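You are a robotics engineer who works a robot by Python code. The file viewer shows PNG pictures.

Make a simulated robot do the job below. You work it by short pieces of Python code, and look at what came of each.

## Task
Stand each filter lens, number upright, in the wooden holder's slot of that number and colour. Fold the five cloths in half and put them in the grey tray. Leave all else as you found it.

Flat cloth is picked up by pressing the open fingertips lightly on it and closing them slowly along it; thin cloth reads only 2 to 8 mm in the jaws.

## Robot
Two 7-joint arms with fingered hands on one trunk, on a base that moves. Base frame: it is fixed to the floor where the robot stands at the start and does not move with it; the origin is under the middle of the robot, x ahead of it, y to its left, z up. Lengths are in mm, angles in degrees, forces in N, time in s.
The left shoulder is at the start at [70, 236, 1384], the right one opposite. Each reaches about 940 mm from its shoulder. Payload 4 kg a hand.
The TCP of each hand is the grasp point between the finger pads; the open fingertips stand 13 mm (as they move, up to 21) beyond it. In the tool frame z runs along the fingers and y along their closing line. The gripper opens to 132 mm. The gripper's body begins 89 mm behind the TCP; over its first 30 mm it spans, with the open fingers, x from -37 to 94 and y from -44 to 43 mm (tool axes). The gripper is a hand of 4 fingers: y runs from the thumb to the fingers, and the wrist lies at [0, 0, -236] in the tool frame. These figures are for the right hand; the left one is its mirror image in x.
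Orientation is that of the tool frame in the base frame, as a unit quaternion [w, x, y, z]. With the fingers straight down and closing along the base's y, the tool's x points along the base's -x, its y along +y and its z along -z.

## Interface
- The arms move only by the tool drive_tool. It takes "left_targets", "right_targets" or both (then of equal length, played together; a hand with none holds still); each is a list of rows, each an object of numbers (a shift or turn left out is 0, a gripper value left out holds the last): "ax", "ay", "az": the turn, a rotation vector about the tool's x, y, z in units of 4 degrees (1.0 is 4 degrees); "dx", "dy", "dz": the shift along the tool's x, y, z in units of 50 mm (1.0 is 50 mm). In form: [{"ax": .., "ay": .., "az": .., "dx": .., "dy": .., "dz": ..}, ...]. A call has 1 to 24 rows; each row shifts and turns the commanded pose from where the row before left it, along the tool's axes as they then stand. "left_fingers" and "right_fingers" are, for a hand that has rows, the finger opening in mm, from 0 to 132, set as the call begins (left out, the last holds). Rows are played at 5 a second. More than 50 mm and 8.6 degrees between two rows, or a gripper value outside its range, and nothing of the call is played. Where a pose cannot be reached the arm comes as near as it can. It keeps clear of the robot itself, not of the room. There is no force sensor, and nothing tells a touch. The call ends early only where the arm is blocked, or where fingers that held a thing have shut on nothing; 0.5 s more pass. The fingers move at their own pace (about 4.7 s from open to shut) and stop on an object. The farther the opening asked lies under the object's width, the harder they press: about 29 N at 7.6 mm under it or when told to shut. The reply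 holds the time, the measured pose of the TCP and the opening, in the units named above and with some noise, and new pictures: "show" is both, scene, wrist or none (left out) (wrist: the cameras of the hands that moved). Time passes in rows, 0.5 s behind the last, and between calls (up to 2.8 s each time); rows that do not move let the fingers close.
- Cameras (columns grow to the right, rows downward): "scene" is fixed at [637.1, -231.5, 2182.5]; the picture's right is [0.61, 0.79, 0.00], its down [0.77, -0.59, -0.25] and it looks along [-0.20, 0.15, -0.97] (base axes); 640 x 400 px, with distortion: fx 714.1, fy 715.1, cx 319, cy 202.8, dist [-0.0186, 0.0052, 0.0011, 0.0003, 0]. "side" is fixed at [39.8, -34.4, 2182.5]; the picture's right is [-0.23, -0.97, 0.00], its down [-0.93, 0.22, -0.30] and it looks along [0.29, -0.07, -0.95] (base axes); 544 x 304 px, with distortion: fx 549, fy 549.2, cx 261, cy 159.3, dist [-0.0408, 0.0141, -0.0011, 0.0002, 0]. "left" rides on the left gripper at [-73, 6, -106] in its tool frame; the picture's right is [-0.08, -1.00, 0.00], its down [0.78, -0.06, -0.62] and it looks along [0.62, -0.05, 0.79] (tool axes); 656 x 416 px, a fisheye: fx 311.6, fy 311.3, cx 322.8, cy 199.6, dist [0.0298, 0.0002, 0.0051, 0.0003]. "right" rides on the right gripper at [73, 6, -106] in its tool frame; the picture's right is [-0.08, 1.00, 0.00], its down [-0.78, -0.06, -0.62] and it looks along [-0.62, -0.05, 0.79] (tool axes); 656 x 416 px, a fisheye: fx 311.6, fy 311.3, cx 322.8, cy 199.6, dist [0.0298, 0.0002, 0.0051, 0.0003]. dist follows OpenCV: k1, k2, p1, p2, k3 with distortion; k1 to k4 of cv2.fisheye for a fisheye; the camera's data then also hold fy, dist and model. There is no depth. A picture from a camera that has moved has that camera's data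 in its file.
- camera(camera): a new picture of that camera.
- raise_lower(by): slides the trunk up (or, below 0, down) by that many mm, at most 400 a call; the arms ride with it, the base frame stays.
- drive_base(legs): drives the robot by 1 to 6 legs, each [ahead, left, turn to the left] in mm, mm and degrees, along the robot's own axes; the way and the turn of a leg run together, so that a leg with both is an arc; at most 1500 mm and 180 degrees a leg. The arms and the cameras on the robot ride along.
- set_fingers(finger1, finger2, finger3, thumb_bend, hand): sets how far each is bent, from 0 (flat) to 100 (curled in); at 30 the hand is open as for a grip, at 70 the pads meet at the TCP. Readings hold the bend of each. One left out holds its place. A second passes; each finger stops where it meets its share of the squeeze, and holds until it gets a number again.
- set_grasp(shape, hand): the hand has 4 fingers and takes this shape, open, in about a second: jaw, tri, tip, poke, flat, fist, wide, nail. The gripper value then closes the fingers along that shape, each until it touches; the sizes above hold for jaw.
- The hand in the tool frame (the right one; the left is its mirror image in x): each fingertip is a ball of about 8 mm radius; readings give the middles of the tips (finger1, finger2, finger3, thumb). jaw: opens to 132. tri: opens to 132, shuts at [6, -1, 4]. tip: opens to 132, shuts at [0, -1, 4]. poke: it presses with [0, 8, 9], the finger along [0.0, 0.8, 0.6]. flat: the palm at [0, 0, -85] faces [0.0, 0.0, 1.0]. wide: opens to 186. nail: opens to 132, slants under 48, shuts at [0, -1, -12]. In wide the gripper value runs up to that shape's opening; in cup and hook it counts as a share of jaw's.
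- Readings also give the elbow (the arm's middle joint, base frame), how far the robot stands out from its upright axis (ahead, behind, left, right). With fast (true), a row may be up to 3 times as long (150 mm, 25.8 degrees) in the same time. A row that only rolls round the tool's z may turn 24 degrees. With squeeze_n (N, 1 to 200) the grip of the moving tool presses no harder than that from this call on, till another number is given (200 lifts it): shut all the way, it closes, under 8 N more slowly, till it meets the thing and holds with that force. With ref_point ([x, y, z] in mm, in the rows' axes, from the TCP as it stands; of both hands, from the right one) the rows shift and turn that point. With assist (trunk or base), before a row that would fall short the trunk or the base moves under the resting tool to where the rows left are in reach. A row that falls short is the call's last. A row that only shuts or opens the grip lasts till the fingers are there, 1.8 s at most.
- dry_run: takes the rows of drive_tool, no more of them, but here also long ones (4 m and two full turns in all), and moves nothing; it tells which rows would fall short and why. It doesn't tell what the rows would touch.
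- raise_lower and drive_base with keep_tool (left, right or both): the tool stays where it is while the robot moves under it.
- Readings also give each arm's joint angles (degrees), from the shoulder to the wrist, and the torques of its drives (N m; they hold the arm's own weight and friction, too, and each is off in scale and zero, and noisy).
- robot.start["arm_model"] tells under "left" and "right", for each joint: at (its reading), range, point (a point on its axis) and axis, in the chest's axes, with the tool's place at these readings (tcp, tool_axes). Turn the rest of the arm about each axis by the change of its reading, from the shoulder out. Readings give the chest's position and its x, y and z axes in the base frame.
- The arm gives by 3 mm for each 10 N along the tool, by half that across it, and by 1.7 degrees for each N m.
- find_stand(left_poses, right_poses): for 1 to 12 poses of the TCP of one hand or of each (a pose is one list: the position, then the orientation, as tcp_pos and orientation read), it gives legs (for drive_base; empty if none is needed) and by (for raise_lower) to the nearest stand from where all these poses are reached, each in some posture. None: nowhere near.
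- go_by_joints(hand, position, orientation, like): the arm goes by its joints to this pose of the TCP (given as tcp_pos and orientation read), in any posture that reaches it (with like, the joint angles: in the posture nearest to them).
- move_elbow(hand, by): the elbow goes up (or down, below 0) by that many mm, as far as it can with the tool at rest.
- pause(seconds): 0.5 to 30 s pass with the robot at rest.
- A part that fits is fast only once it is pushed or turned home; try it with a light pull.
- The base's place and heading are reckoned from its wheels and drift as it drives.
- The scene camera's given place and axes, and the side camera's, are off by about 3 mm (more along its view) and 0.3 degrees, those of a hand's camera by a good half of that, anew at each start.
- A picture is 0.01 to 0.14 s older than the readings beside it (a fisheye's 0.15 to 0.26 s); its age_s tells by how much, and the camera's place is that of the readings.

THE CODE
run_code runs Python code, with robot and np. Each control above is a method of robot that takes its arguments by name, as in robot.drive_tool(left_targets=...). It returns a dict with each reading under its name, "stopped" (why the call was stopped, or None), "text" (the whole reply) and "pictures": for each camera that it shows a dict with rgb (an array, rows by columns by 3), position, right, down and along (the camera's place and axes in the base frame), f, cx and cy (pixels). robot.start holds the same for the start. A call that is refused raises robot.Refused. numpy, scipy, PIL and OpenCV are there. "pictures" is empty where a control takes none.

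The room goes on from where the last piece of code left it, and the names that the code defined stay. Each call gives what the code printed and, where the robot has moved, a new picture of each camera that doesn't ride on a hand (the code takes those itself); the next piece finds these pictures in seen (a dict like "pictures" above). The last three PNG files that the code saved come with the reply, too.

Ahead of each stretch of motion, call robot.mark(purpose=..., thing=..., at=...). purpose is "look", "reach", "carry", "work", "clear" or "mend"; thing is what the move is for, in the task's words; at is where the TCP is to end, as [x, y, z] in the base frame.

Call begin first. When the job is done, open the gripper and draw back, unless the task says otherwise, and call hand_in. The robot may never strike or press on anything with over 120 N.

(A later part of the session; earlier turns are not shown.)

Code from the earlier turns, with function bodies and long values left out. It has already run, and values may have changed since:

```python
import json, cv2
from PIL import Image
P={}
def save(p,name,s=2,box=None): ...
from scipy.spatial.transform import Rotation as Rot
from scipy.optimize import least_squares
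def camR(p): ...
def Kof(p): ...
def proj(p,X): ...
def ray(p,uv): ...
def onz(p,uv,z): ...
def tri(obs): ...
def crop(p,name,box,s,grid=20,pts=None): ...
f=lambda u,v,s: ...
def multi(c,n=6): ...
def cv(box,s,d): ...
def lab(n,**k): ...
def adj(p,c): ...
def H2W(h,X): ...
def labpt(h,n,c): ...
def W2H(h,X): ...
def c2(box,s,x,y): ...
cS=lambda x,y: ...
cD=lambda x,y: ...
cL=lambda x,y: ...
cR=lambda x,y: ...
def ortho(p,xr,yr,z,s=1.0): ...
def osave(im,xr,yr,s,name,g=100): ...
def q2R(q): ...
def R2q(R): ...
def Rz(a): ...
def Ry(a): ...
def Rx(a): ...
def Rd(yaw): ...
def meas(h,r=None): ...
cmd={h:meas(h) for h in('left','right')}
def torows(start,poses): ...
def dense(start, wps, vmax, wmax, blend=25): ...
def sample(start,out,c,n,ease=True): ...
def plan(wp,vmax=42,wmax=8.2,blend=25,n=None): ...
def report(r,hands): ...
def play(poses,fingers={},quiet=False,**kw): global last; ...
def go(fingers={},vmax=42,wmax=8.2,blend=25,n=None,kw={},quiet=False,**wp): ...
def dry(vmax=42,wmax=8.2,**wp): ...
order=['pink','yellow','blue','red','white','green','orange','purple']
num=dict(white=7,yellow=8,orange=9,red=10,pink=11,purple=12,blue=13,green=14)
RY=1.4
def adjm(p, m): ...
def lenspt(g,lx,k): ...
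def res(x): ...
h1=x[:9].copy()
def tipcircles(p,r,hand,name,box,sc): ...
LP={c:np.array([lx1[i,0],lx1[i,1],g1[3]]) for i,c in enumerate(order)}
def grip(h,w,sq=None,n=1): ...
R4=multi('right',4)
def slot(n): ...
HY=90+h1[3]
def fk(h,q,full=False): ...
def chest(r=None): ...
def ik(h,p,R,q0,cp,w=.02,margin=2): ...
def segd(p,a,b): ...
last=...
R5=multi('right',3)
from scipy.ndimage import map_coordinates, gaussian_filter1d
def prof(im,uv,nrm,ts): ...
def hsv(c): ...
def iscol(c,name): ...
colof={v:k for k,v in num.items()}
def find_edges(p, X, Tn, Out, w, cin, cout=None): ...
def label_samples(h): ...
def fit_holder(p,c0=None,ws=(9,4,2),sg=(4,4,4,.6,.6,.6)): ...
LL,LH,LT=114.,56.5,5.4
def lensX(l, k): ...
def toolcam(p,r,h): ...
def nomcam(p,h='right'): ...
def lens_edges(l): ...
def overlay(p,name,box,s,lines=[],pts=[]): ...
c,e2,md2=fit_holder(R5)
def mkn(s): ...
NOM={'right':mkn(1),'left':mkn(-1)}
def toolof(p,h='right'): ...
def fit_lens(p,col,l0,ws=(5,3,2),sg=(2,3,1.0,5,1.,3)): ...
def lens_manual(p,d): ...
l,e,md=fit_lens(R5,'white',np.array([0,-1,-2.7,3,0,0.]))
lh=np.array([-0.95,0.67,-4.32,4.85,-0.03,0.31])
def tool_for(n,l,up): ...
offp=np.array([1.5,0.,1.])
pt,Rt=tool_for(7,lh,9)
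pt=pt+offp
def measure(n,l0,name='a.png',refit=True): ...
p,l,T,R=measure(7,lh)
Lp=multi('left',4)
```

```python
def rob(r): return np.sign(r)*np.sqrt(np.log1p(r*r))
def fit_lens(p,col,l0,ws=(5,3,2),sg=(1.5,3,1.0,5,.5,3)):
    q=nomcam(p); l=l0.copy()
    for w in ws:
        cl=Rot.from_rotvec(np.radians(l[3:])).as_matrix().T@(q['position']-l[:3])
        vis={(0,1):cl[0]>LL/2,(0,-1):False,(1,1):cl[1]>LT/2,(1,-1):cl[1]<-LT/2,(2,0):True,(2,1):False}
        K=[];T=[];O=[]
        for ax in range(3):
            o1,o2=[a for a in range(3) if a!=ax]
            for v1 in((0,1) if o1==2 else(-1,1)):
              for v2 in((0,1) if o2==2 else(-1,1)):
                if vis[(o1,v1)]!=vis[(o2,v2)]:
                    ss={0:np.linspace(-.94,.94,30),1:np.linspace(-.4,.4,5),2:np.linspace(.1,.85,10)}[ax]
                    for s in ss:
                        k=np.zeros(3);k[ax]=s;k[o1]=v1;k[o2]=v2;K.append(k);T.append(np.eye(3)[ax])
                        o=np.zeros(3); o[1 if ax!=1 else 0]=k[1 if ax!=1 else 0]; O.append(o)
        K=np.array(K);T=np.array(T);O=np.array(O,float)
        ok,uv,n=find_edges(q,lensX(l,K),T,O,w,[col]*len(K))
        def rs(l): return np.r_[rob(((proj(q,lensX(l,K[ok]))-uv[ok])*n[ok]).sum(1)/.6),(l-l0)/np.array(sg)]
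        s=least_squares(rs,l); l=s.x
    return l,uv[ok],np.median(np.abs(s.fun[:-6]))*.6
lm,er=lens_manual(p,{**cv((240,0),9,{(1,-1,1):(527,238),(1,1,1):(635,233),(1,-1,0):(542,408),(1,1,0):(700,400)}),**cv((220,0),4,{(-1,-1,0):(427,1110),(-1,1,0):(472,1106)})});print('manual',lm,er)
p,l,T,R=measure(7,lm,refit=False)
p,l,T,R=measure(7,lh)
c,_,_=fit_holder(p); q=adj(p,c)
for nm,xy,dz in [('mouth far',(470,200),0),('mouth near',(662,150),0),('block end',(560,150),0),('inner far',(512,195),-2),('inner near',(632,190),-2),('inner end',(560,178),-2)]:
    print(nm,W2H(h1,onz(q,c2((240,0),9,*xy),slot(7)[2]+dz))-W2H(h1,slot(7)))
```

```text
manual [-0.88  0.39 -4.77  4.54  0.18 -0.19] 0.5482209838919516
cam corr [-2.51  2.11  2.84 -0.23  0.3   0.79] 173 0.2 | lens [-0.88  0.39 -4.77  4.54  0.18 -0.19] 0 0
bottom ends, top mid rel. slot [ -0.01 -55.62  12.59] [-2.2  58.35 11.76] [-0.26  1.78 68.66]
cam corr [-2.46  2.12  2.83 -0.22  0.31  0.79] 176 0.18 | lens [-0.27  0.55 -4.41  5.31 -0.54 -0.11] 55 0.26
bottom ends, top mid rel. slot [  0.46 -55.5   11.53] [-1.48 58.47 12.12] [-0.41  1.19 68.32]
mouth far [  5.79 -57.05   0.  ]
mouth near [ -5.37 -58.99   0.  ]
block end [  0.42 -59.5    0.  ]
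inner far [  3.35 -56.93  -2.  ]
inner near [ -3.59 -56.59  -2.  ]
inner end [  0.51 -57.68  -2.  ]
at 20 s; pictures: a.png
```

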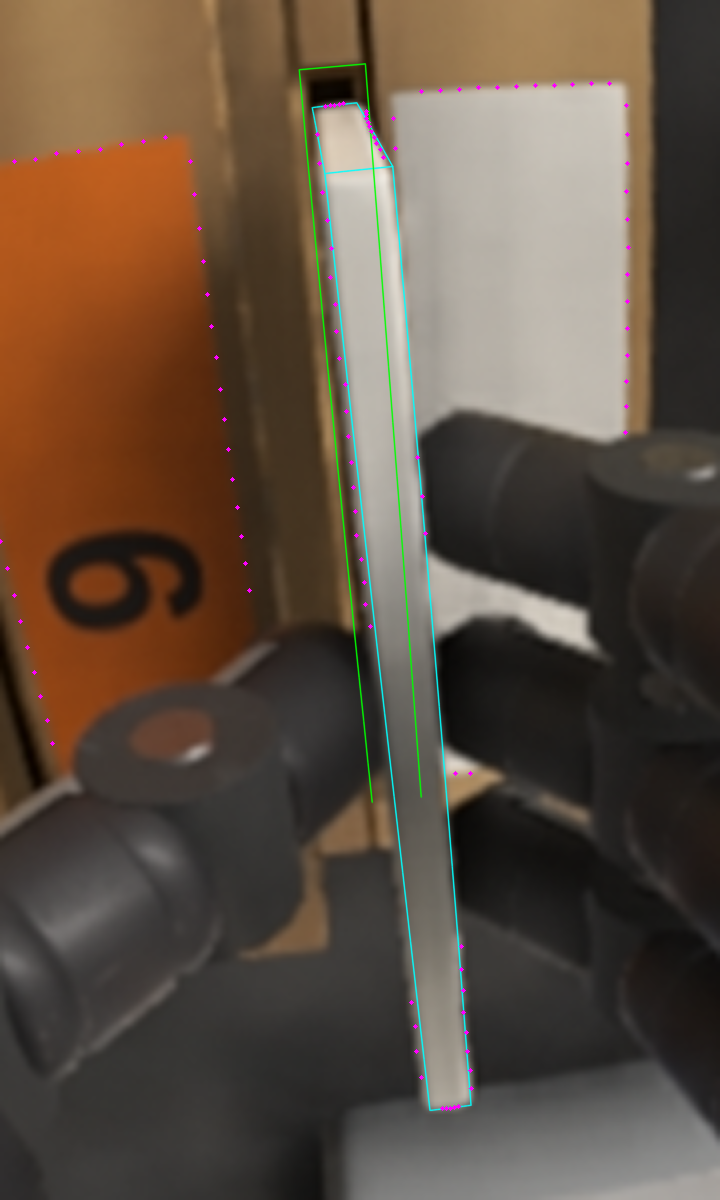

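```python
def insert(n,l,T,R,depth=13.):
    # true tool pose (T,R) -> wanted true pose; apply the same change to the command
    wps=[]
    for up in(4.,-depth):
        pw,Rw=tool_for(n,l,up); wps.append((cmd['right'][0]+pw-T,Rw@R.T@cmd['right'][1]))
    print('shift',wps[-1][0]-cmd['right'][0],np.degrees(Rot.from_matrix(Rw@R.T).as_rotvec()))
    robot.mark(purpose='carry',thing=f'{colof[n]} filter lens {n}',at=list(wps[-1][0]))
    return go(right=wps,vmax=9,blend=3)
l=(l+lm)/2
r=insert(7,l,T,R)
p,l2,T2,R2_=measure(7,l)
Lp=multi('left',4);crop(Lp,'c.png',(210,150,330,290),7)
```

```text
shift [  0.37  -1.48 -24.99] [ 0.07 -0.48 -1.03]
right t 21.5 pos [ 452.3 -171.8  917.9] err [0.78 0.51 0.99] [-0.02  0.01  0.39] w 2.5 J [85.2, 29.9, -122.3, 98.6, -57.8, -5.1, -23.1]
cam corr [-2.61  0.96 -0.47 -0.02  0.37  0.82] 169 0.24 | lens [-1.73  0.49 -3.89  5.76  0.01  0.12] 52 0.28
bottom ends, top mid rel. slot [  1.73 -56.05 -15.31] [  1.13  57.95 -15.27] [ 0.45  0.93 41.2 ]
at 22 s; pictures: scene, side, a.png, c.png
```

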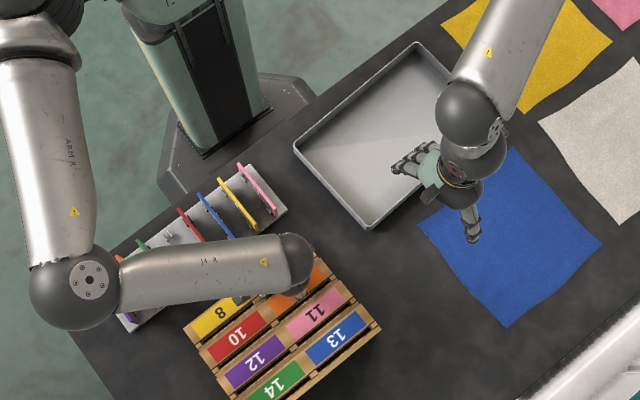

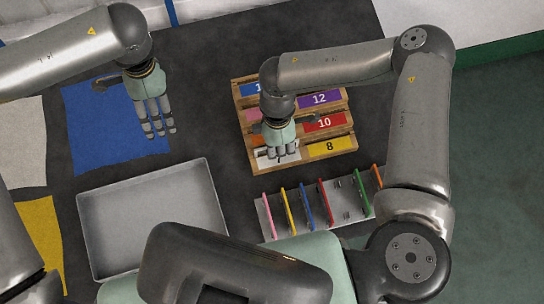

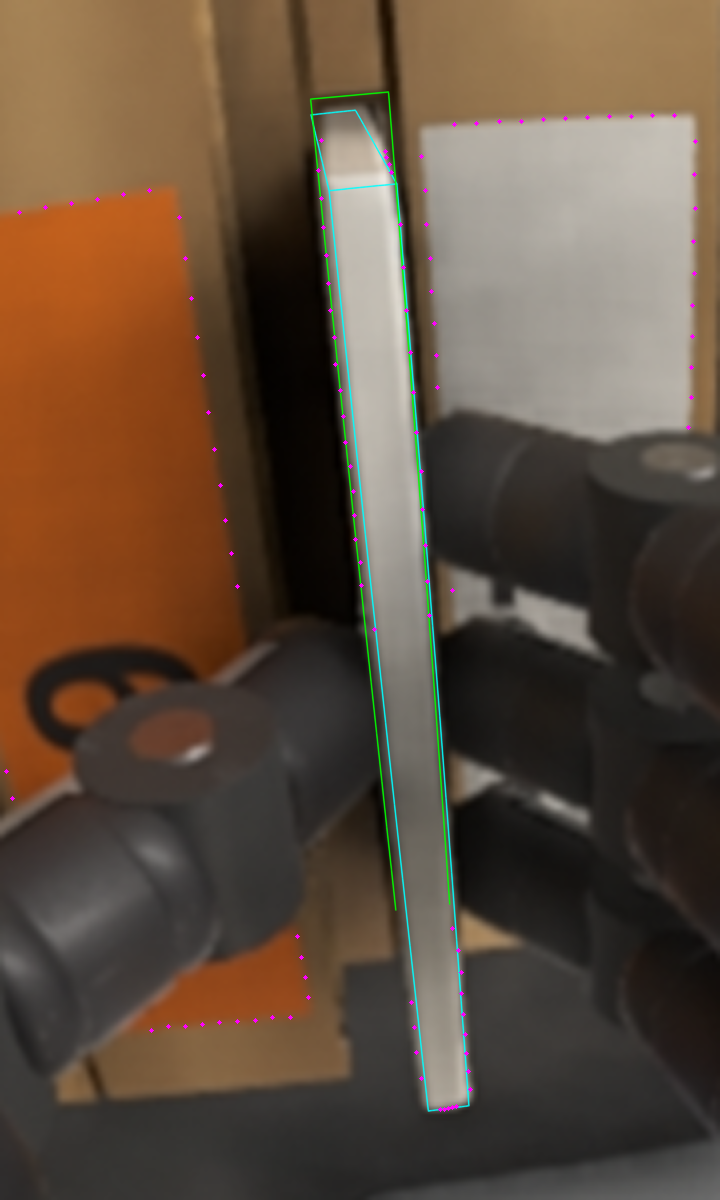

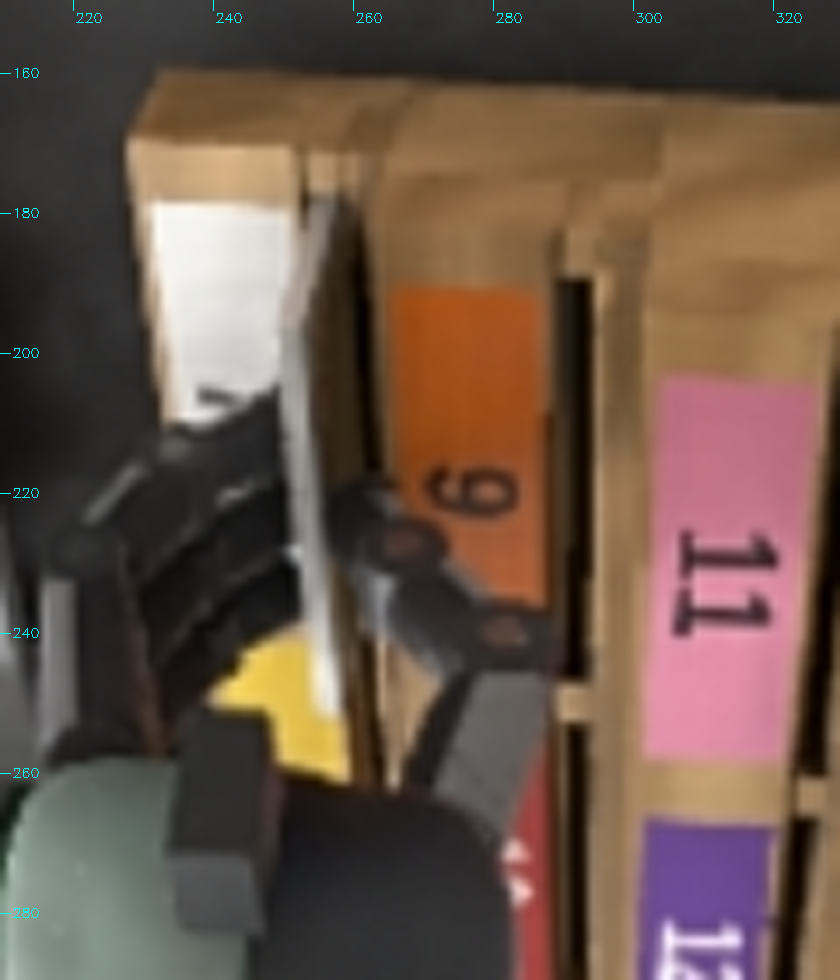

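```python
robot.mark(purpose='clear',thing='white filter lens 7',at=list(cmd['right'][0]))
r=grip('right',19)
p=multi('right',4); c,_,_=fit_holder(p); q=adj(p,c); print(c)
crop(p,'a.png',(220,0,400,300),4)
Lp=multi('left',4);crop(Lp,'c.png',(210,150,330,290),7)
```

```text
right t 23.2 pos [ 448.5 -171.6  918. ] err [-3.02  0.71  1.09] [0.04 0.25 0.06] w 22.3 J [85.1, 30.0, -122.2, 98.8, -57.9, -4.9, -22.8]
[-2.32  1.19 -1.41 -0.12  0.43  0.88]
at 23 s; pictures: scene, side, a.png, c.png
```

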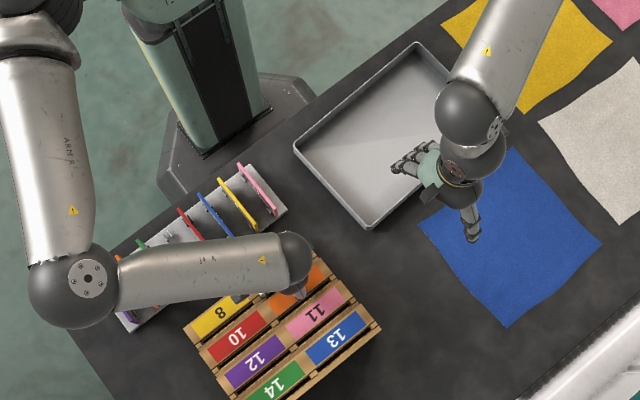

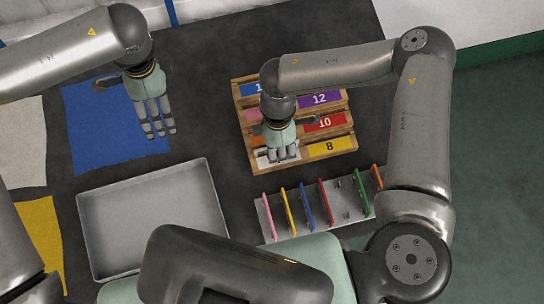

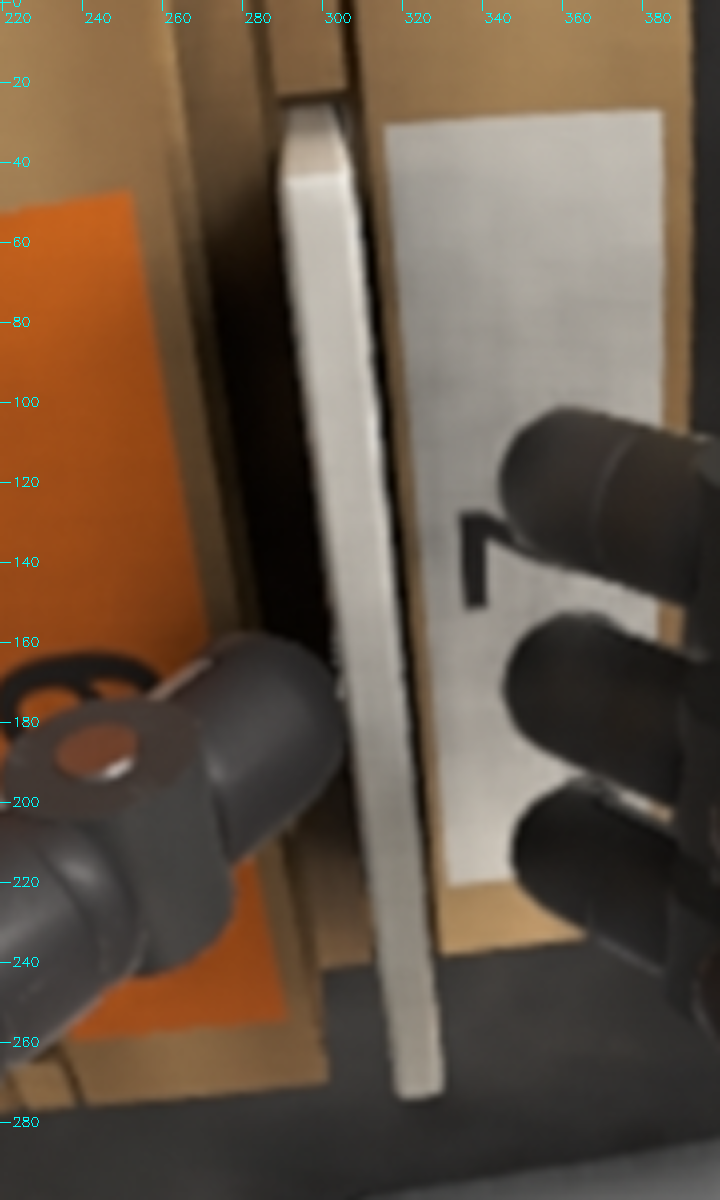

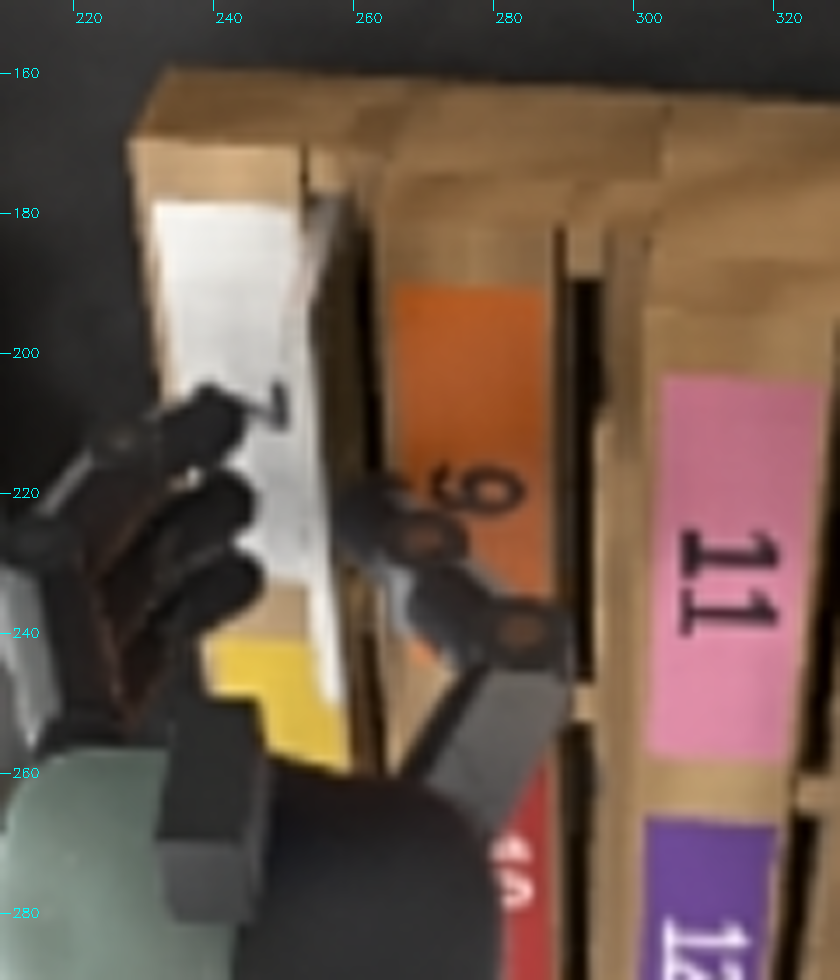

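```python
T,R=toolof(q)
ll,er=lens_manual(p,cv((220,0),4,{(1,-1,0):(281,177),(1,1,0):(347,172),(-1,-1,0):(397,1098),(-1,1,0):(444,1094)}))
print('lens top rel slot',[W2H(h1,T+R@lensX(ll,k)[0])-W2H(h1,slot(7)) for k in((1,0,0),(-1,0,0))])
def to_lens(col,up=45):
    pre=LP[col]+offr+[0,0,32]; p0,R0_=cmd['right']
    robot.mark(purpose='reach',thing=f'{col} filter lens {num[col]}',at=list(LP[col]+offr+[0,0,-3]))
    z=max(p0[2]+up,985)
    wps=[(np.r_[p0[:2],z],R0_),(np.r_[pre[:2],max(985,z-45)],Rd(RY+yawr)),(pre,Rd(RY+yawr))]
    ps=plan({'right':wps},blend=22)
    d=robot.dry_run(right_targets=torows(cmd['right'],ps['right']))
    if 'every row is in reach' not in d['text']: print(d['text']); return None
    return play(ps,{'right':20})
offr=np.array([2.,-.5,0.]); yawr=-.5
r=to_lens('yellow')
p=multi('right',4); crop(p,'a.png',(0,0,656,416),2,grid=50,pts=proj(p,[LP[c]+Rz(RY)@[sx,0,0] for c in order for sx in(-57,57)]))
Lp=multi('left',4);crop(Lp,'c.png',(200,140,400,340),5)
Dp=multi('side',6);crop(Dp,'b.png',(230,100,370,190),9)
```

```text
lens top rel slot [array([  0.36, -56.75,  38.91]), array([ 0.04, 57.25, 38.95])]
right t 26.7 pos [ 290.3 -158.9  948.7] err [ 0.93 -0.18  0.57] [-0.    0.23  0.02] w 20.5 J [79.1, 35.5, -119.0, 131.4, -67.9, -29.6, 91.4]
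at 27 s; pictures: scene, side, a.png, c.png, b.png
```

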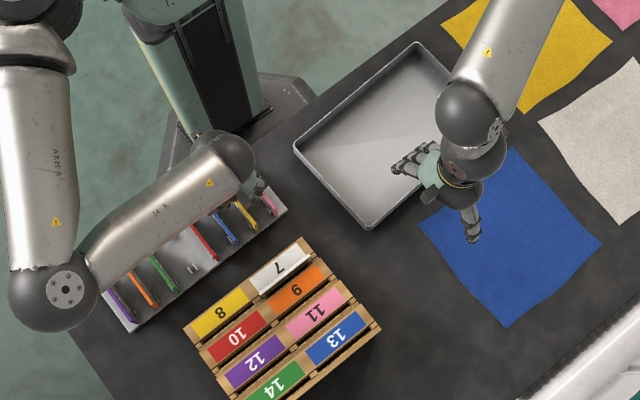

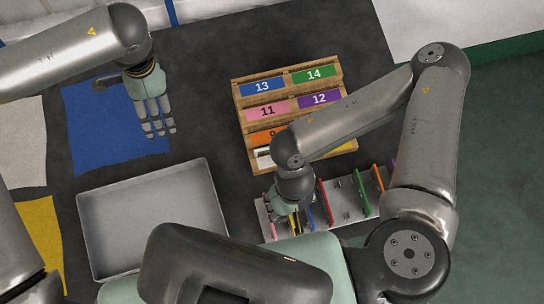

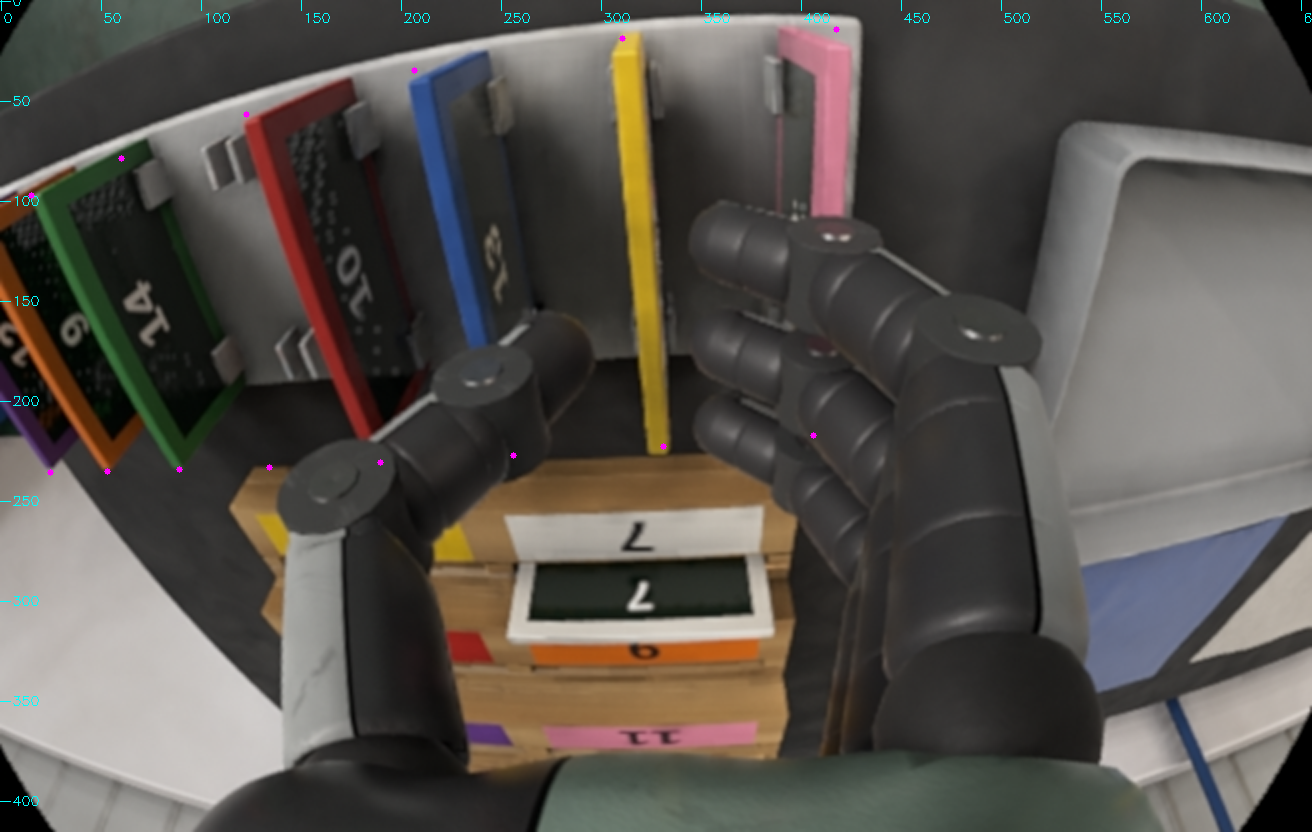

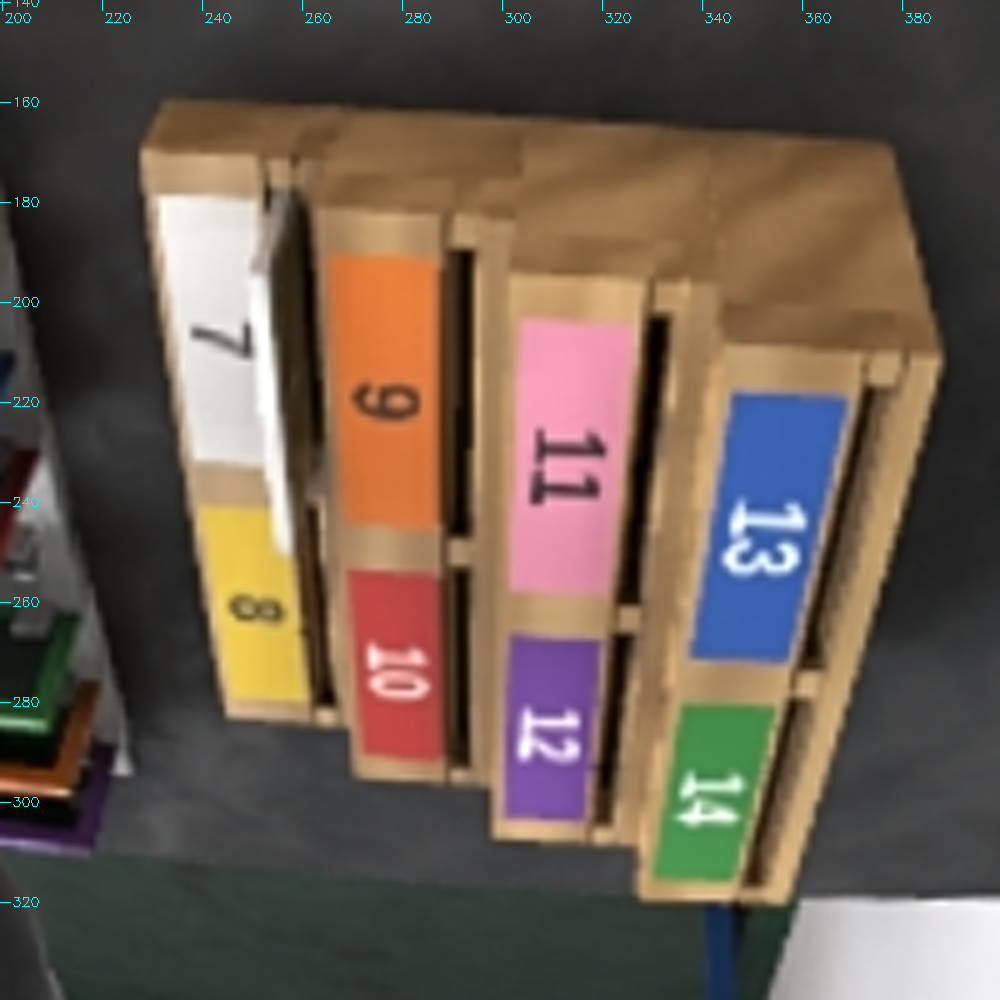

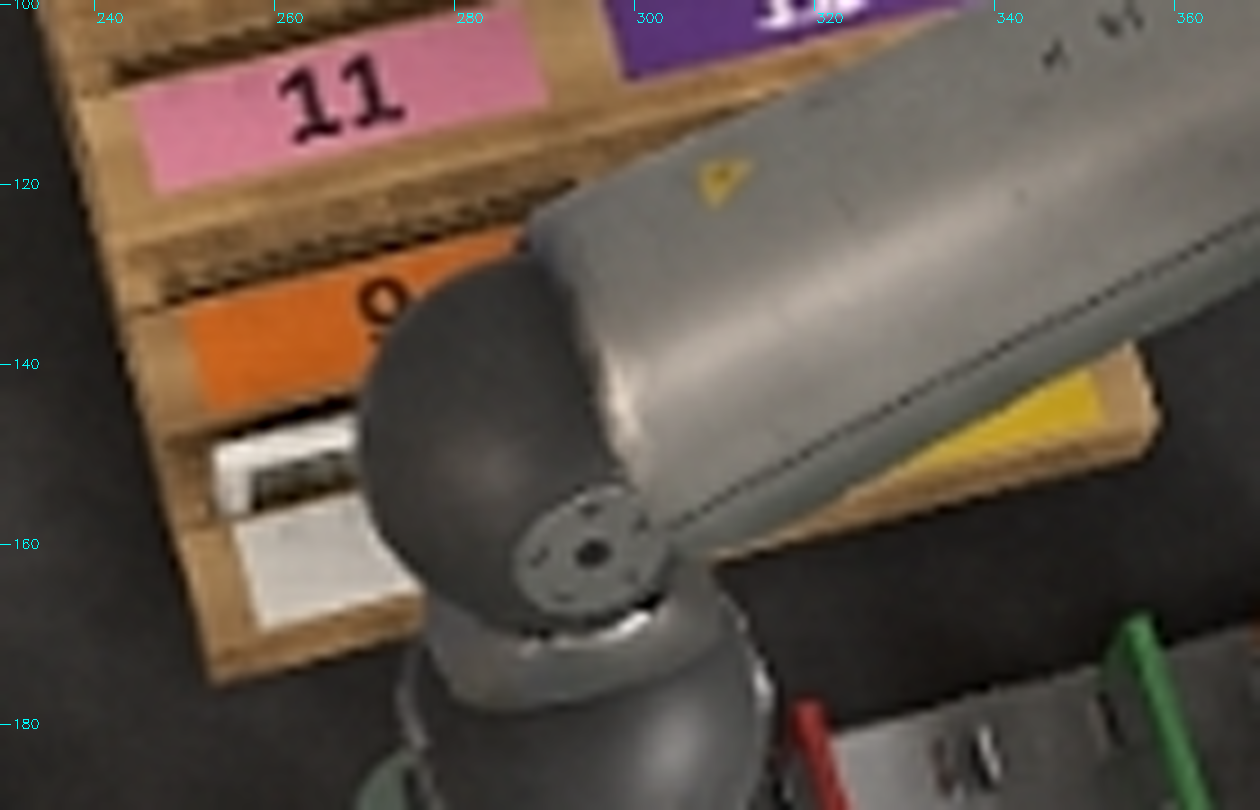

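```python
def see_lens(col,show=True):
    p=multi('right',4); T,R=toolof(p)
    l0=np.r_[R.T@(LP[col]-T),np.degrees(Rot.from_matrix(R.T@Rd(RY)).as_rotvec())]+[-2,0,0,0,0,0]
    l,e,md=fit_lens(p,col,l0,ws=(10,5,3,2),sg=(3,3,2.0,2,.5,2))
    print(col,'prior',l0,'fit',l,len(e),round(md,2))
    if show: overlay(p,'d.png',(260,0,380,260),4,[(proj(nomcam(p),E),(0,255,255)) for E in lens_edges(l)],e)
    return l,len(e),md
l,ne,md=see_lens('yellow')
```

```text
yellow prior [ 2.09  0.61 32.36  0.05 -0.17 -0.53] fit [ 1.81 -0.41 31.86  0.71 -0.23  0.42] 54 0.19
at 27 s; pictures: d.png
```

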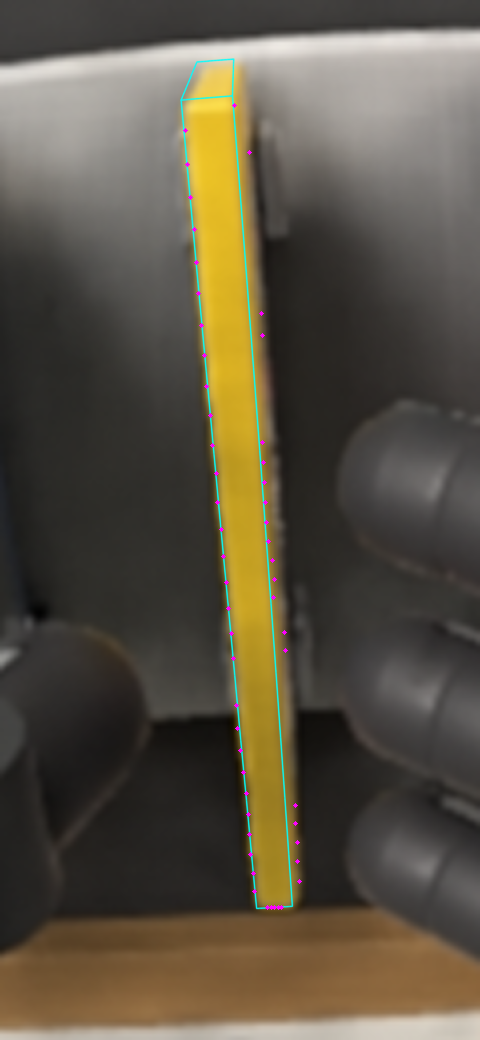

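```python
LT=5.8
def pick(col,l):
    p0,R0_=cmd['right']; Rn=R0_@Rot.from_rotvec([0,0,np.radians(l[5])]).as_matrix()
    tg=p0+R0_@l[:3]-Rn@np.array([0,0.,-3.3])
    robot.mark(purpose='reach',thing=f'{col} filter lens {num[col]}',at=list(tg))
    go(right=[(tg,Rn)],vmax=20,quiet=True)
    r=grip('right',0,12)
    p=multi('right',3); lg,e,md=fit_lens(p,col,np.array([0,0,-3.5,1,0,0]),ws=(7,4,2),sg=(2,2,1.5,3,.5,1))
    print('in hand',lg,len(e),round(md,2)); return lg,r['right_gripper_width']
def carry(col,lg,tilt=4.5):
    n=num[col]; l=lg.copy(); l[1]=.5; l[3]=tilt
    pt,Rt=tool_for(n,l,11); pt=pt+offp; Rt=Rz(yawp)@Rt
    p0,R0_=cmd['right']; z=max(p0[2]+90,pt[2]+(52 if n>8 else 45))
    robot.mark(purpose='carry',thing=f'{col} filter lens {n}',at=list(pt-[0,0,22]))
    ps=plan({'right':[(np.r_[p0[:2],p0[2]+max(90,.7*(z-p0[2]))],R0_),(np.r_[pt[:2],z],Rt),(pt,Rt)]},blend=25)
    d=robot.dry_run(right_targets=torows(cmd['right'],ps['right']))
    if 'every row is in reach' not in d['text']: print(d['text']); return None
    play(ps); return l
offp=np.array([1.8,-1.,-1.]); yawp=-.8
lg,w=pick('yellow',l+[0,.3,0,0,0,0])
if 1<w<7:
    l0=carry('yellow',lg)
    if l0 is not None:
        p,l,T,R=measure(8,l0); crop(p,'b.png',(240,0,380,110),6,grid=10)
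```

```text
right t 29.4 pos [ 288.3 -158.6  913.5] err [0.74 0.26 0.54] [-0.    0.23 -0.14] w 2.9 J [74.4, 35.2, -120.3, 126.3, -63.9, -33.0, 86.4]
in hand [-1.3  -0.07 -4.27  2.06 -0.06 -0.98] 37 0.17
right t 33.1 pos [ 454.4 -304.5  942.6] err [1.02 0.03 0.63] [-0.02 -0.04 -0.01] w 2.9 J [90.6, 48.7, -124.2, 102.0, -59.5, -3.1, -37.6]
cam corr [-2.17  1.04 -2.95 -0.22  0.49  0.76] 317 0.28 | lens [-1.88  0.47 -2.93  3.42  0.11 -0.87] 69 0.31
bottom ends, top mid rel. slot [ -0.9  -56.7    6.32] [-0.63 57.3   5.56] [ 0.65  0.67 62.42]
at 33 s; pictures: scene, side, a.png, b.png
```

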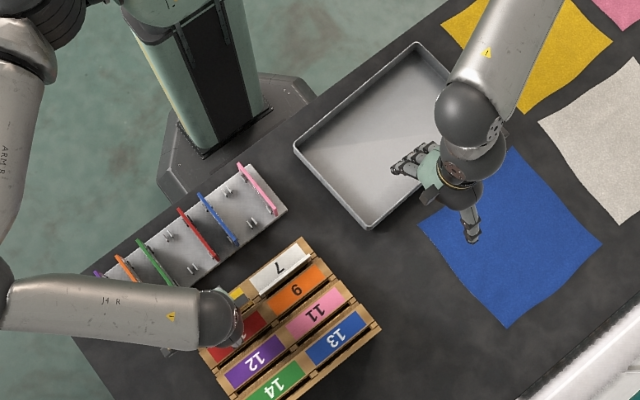

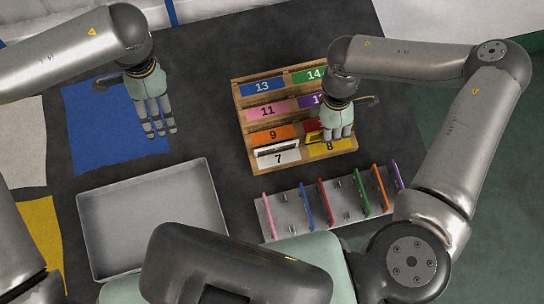

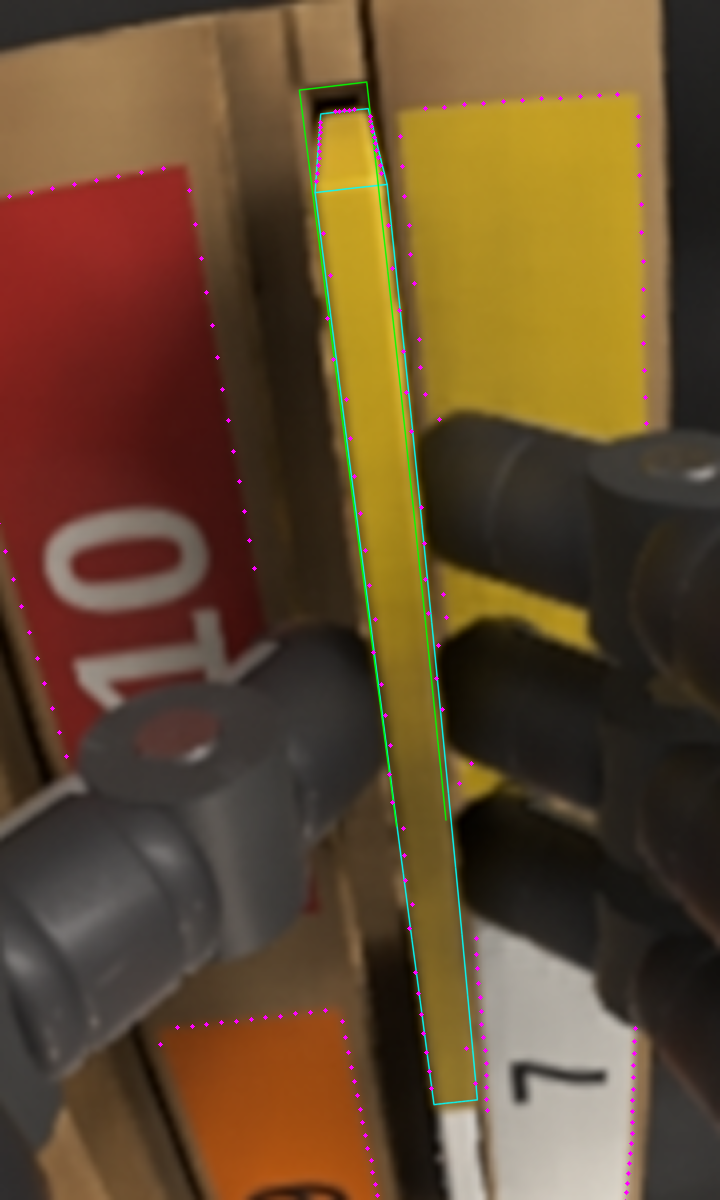

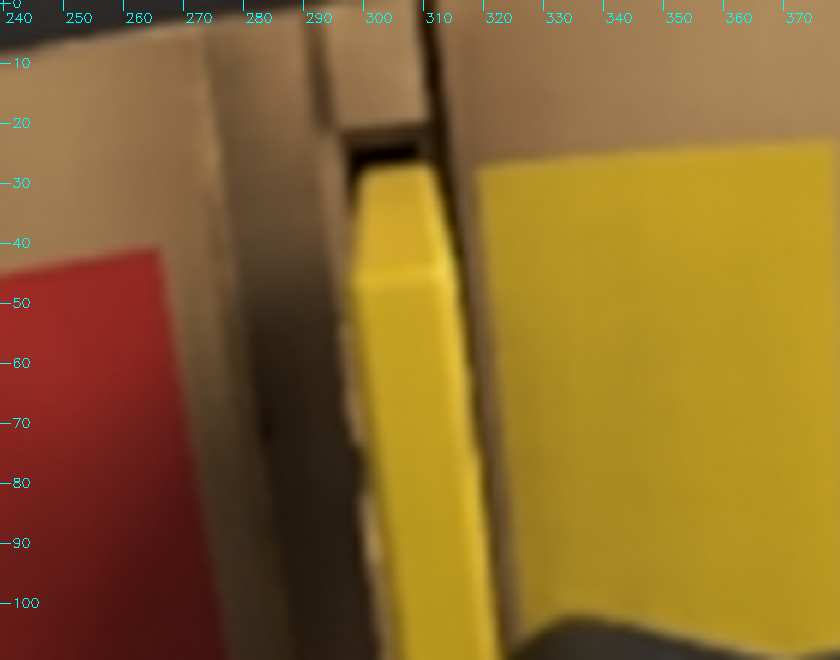

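```python
def insert(n,l,T,R,ztold=42.):
    pw,Rw=tool_for(n,l,0); pc=cmd['right'][0]+pw-T; Rc=Rw@R.T@cmd['right'][1]
    z1=slot(n)[2]+ztold; zmid=min(cmd['right'][0][2]-2,slot(n)[2]+58)
    wps=[(np.r_[pc[:2],zmid],Rc),(np.r_[pc[:2],z1],Rc)]
    print('shift',wps[-1][0]-cmd['right'][0],np.degrees(Rot.from_matrix(Rw@R.T).as_rotvec()))
    robot.mark(purpose='carry',thing=f'{colof[n]} filter lens {n}',at=list(wps[-1][0]))
    return go(right=wps,vmax=9,blend=3)
def release(n):
    robot.mark(purpose='clear',thing=f'{colof[n]} filter lens {n}',at=list(cmd['right'][0]))
    r=grip('right',14)
    p=multi('right',3); c,_,_=fit_holder(p); q=adj(p,c); T,R=toolof(q)
    l0=np.r_[R.T@(slot(n)+[0,0,39]-T),np.degrees(Rot.from_matrix(R.T@Rd(HY)).as_rotvec())]
    overlay(p,'e.png',(240,0,380,300),3,[(proj(nomcam(p),E),(0,255,255)) for E in lens_edges(l0)])
def inserted_ok(r,l,n):
    p,l2,T2,R2_=measure(n,l); e=np.array(r['right_tcp_pos'])-cmd['right'][0]
    ok=r['stopped'] is None and e[2]<2.5 and abs(l2[2]-l[2])<3 and abs(l2[4]-l[4])<2.5
    print('ok',ok); return ok
r=insert(8,l,T,R)
if inserted_ok(r,l,8): release(8)
```

```text
shift [ -0.56  -0.66 -20.21] [ 0.4  -1.43  0.14]
right t 34.3 pos [ 453.7 -305.6  922. ] err [ 0.89 -0.41  0.24] [ 0.14  0.01 -0.17] w 2.5 J [87.9, 48.9, -124.5, 100.8, -56.1, -5.2, -39.1]
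cam corr [-1.91  1.54 -1.15 -0.15  0.33  0.68] 320 0.27 | lens [-1.45  0.52 -3.92  2.56 -0.3  -1.16] 56 0.33
bottom ends, top mid rel. slot [ -0.44 -56.28 -12.55] [ -0.55  57.72 -11.11] [ 0.37  0.   44.66]
ok True
right t 35.5 pos [ 454.  -305.8  921.9] err [ 1.19 -0.61  0.14] [ 0.14  0.01 -0.17] w 13.3 J [87.9, 49.0, -124.5, 100.7, -56.1, -5.1, -39.2]
at 35 s; pictures: scene, side, a.png, e.png
```

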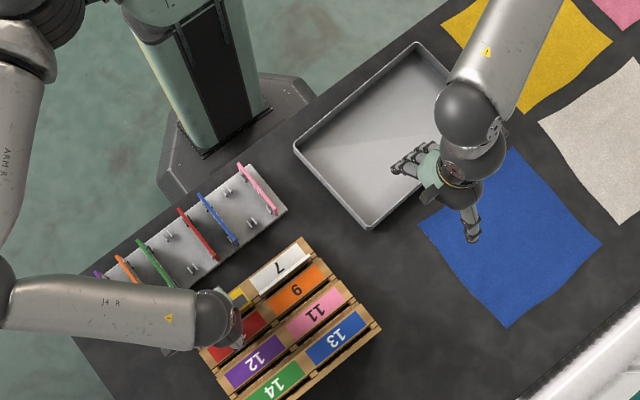

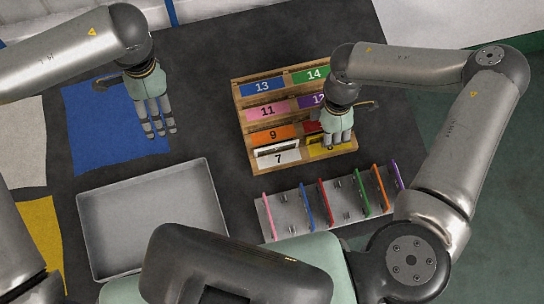

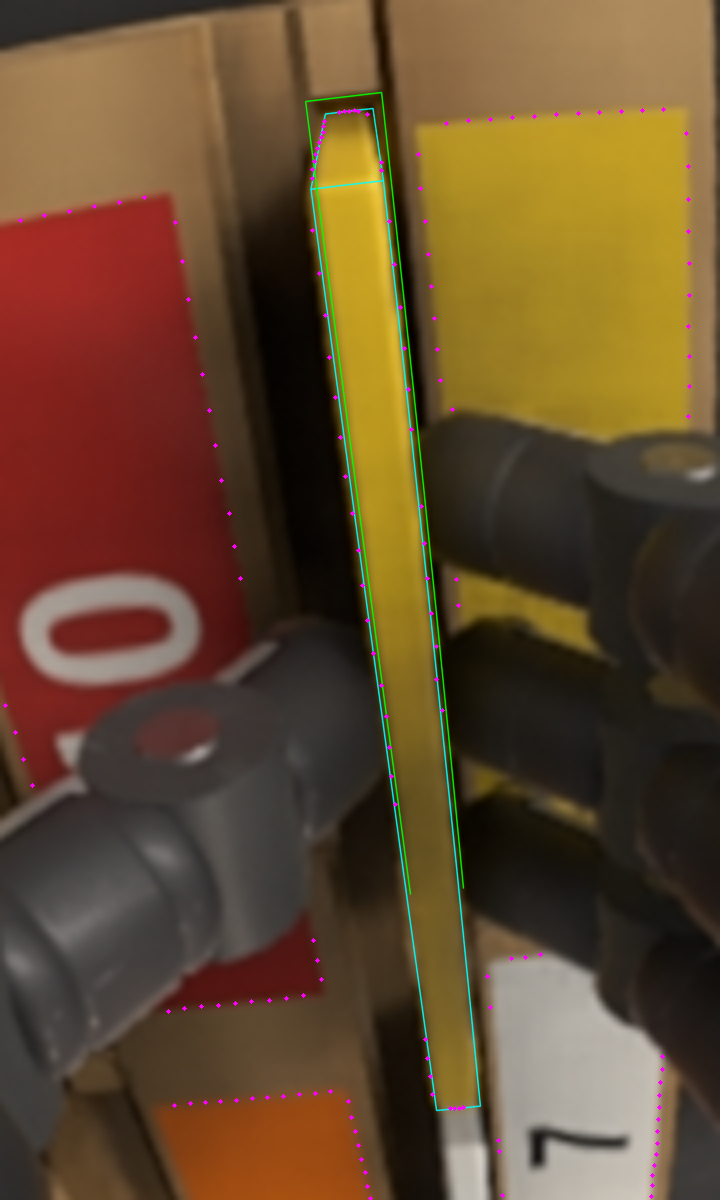

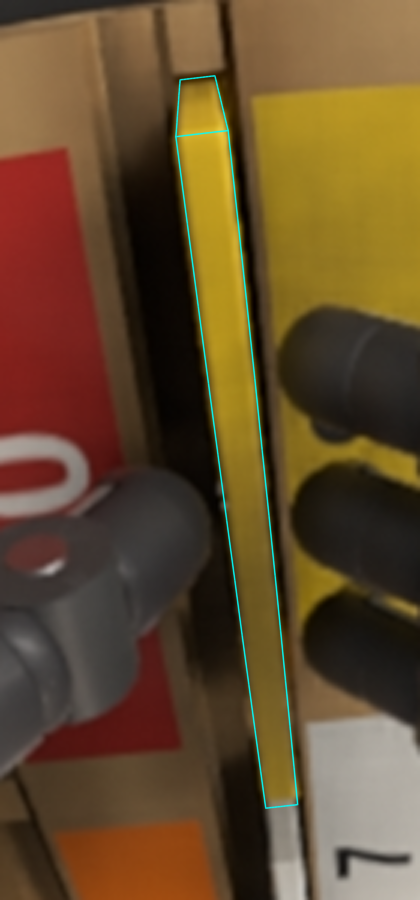

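```python
offr=np.array([0.,-.5,0.]); offp=np.array([1.8,-1.2,0.])
def fetch(col):
    r=to_lens(col)
    if r is None or np.linalg.norm(np.array(r['right_tcp_pos'])-cmd['right'][0])>3: print('check reach'); return None
    l,ne,md=see_lens(col)
    if ne<25 or abs(l[1])>5 or abs(l[0])>7 or abs(l[5])>2.5: print('check fit'); return None
    lg,w=pick(col,l)
    if not 1<w<7: print('check grip'); return None
    l0=carry(col,lg,tilt=3.5)
    if l0 is None: return None
    if np.linalg.norm(np.array(last['right_tcp_pos'])-cmd['right'][0])>3: print('check carry'); return None
    p,l,T,R=measure(num[col],l0); crop(p,'b.png',(240,0,380,110),5,grid=10)
    return l,T,R
st=fetch('orange')
```

```text
right t 39.0 pos [ 292.9 -390.5  948.2] err [-0.01 -0.99  0.07] [-0.23  0.23  0.13] w 20.2 J [83.2, 82.9, -122.0, 126.3, -57.8, -22.7, 36.2]
orange prior [-0.28  1.55 31.9  -0.18 -0.15 -0.44] fit [-0.49 -0.02 31.69  0.86 -0.21  0.52] 49 0.22
right t 41.8 pos [ 294.2 -390.3  913.6] err [ 0.8  -0.78  0.46] [-0.12  0.34  0.08] w 1.4 J [78.3, 79.2, -123.4, 121.5, -50.8, -23.7, 34.0]
in hand [-0.12 -1.78 -4.35  2.24 -0.24 -0.29] 44 0.33
right t 45.6 pos [ 508.4 -169.9  967.3] err [0.99 0.44 0.31] [ 0.16 -0.02 -0.14] w 1.4 J [87.0, 29.9, -113.5, 92.5, -66.8, -0.8, -27.3]
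cam corr [-2.08  1.68 -2.03 -0.22  0.33  0.76] 170 0.12 | lens [-0.03  0.06 -4.34  1.65 -0.3   0.92] 44 0.25
bottom ends, top mid rel. slot [ -2.05 -56.1    8.88] [ 0.67 57.87  8.81] [ 1.47  0.87 65.31]
at 46 s; pictures: scene, side, d.png, a.png, b.png
```

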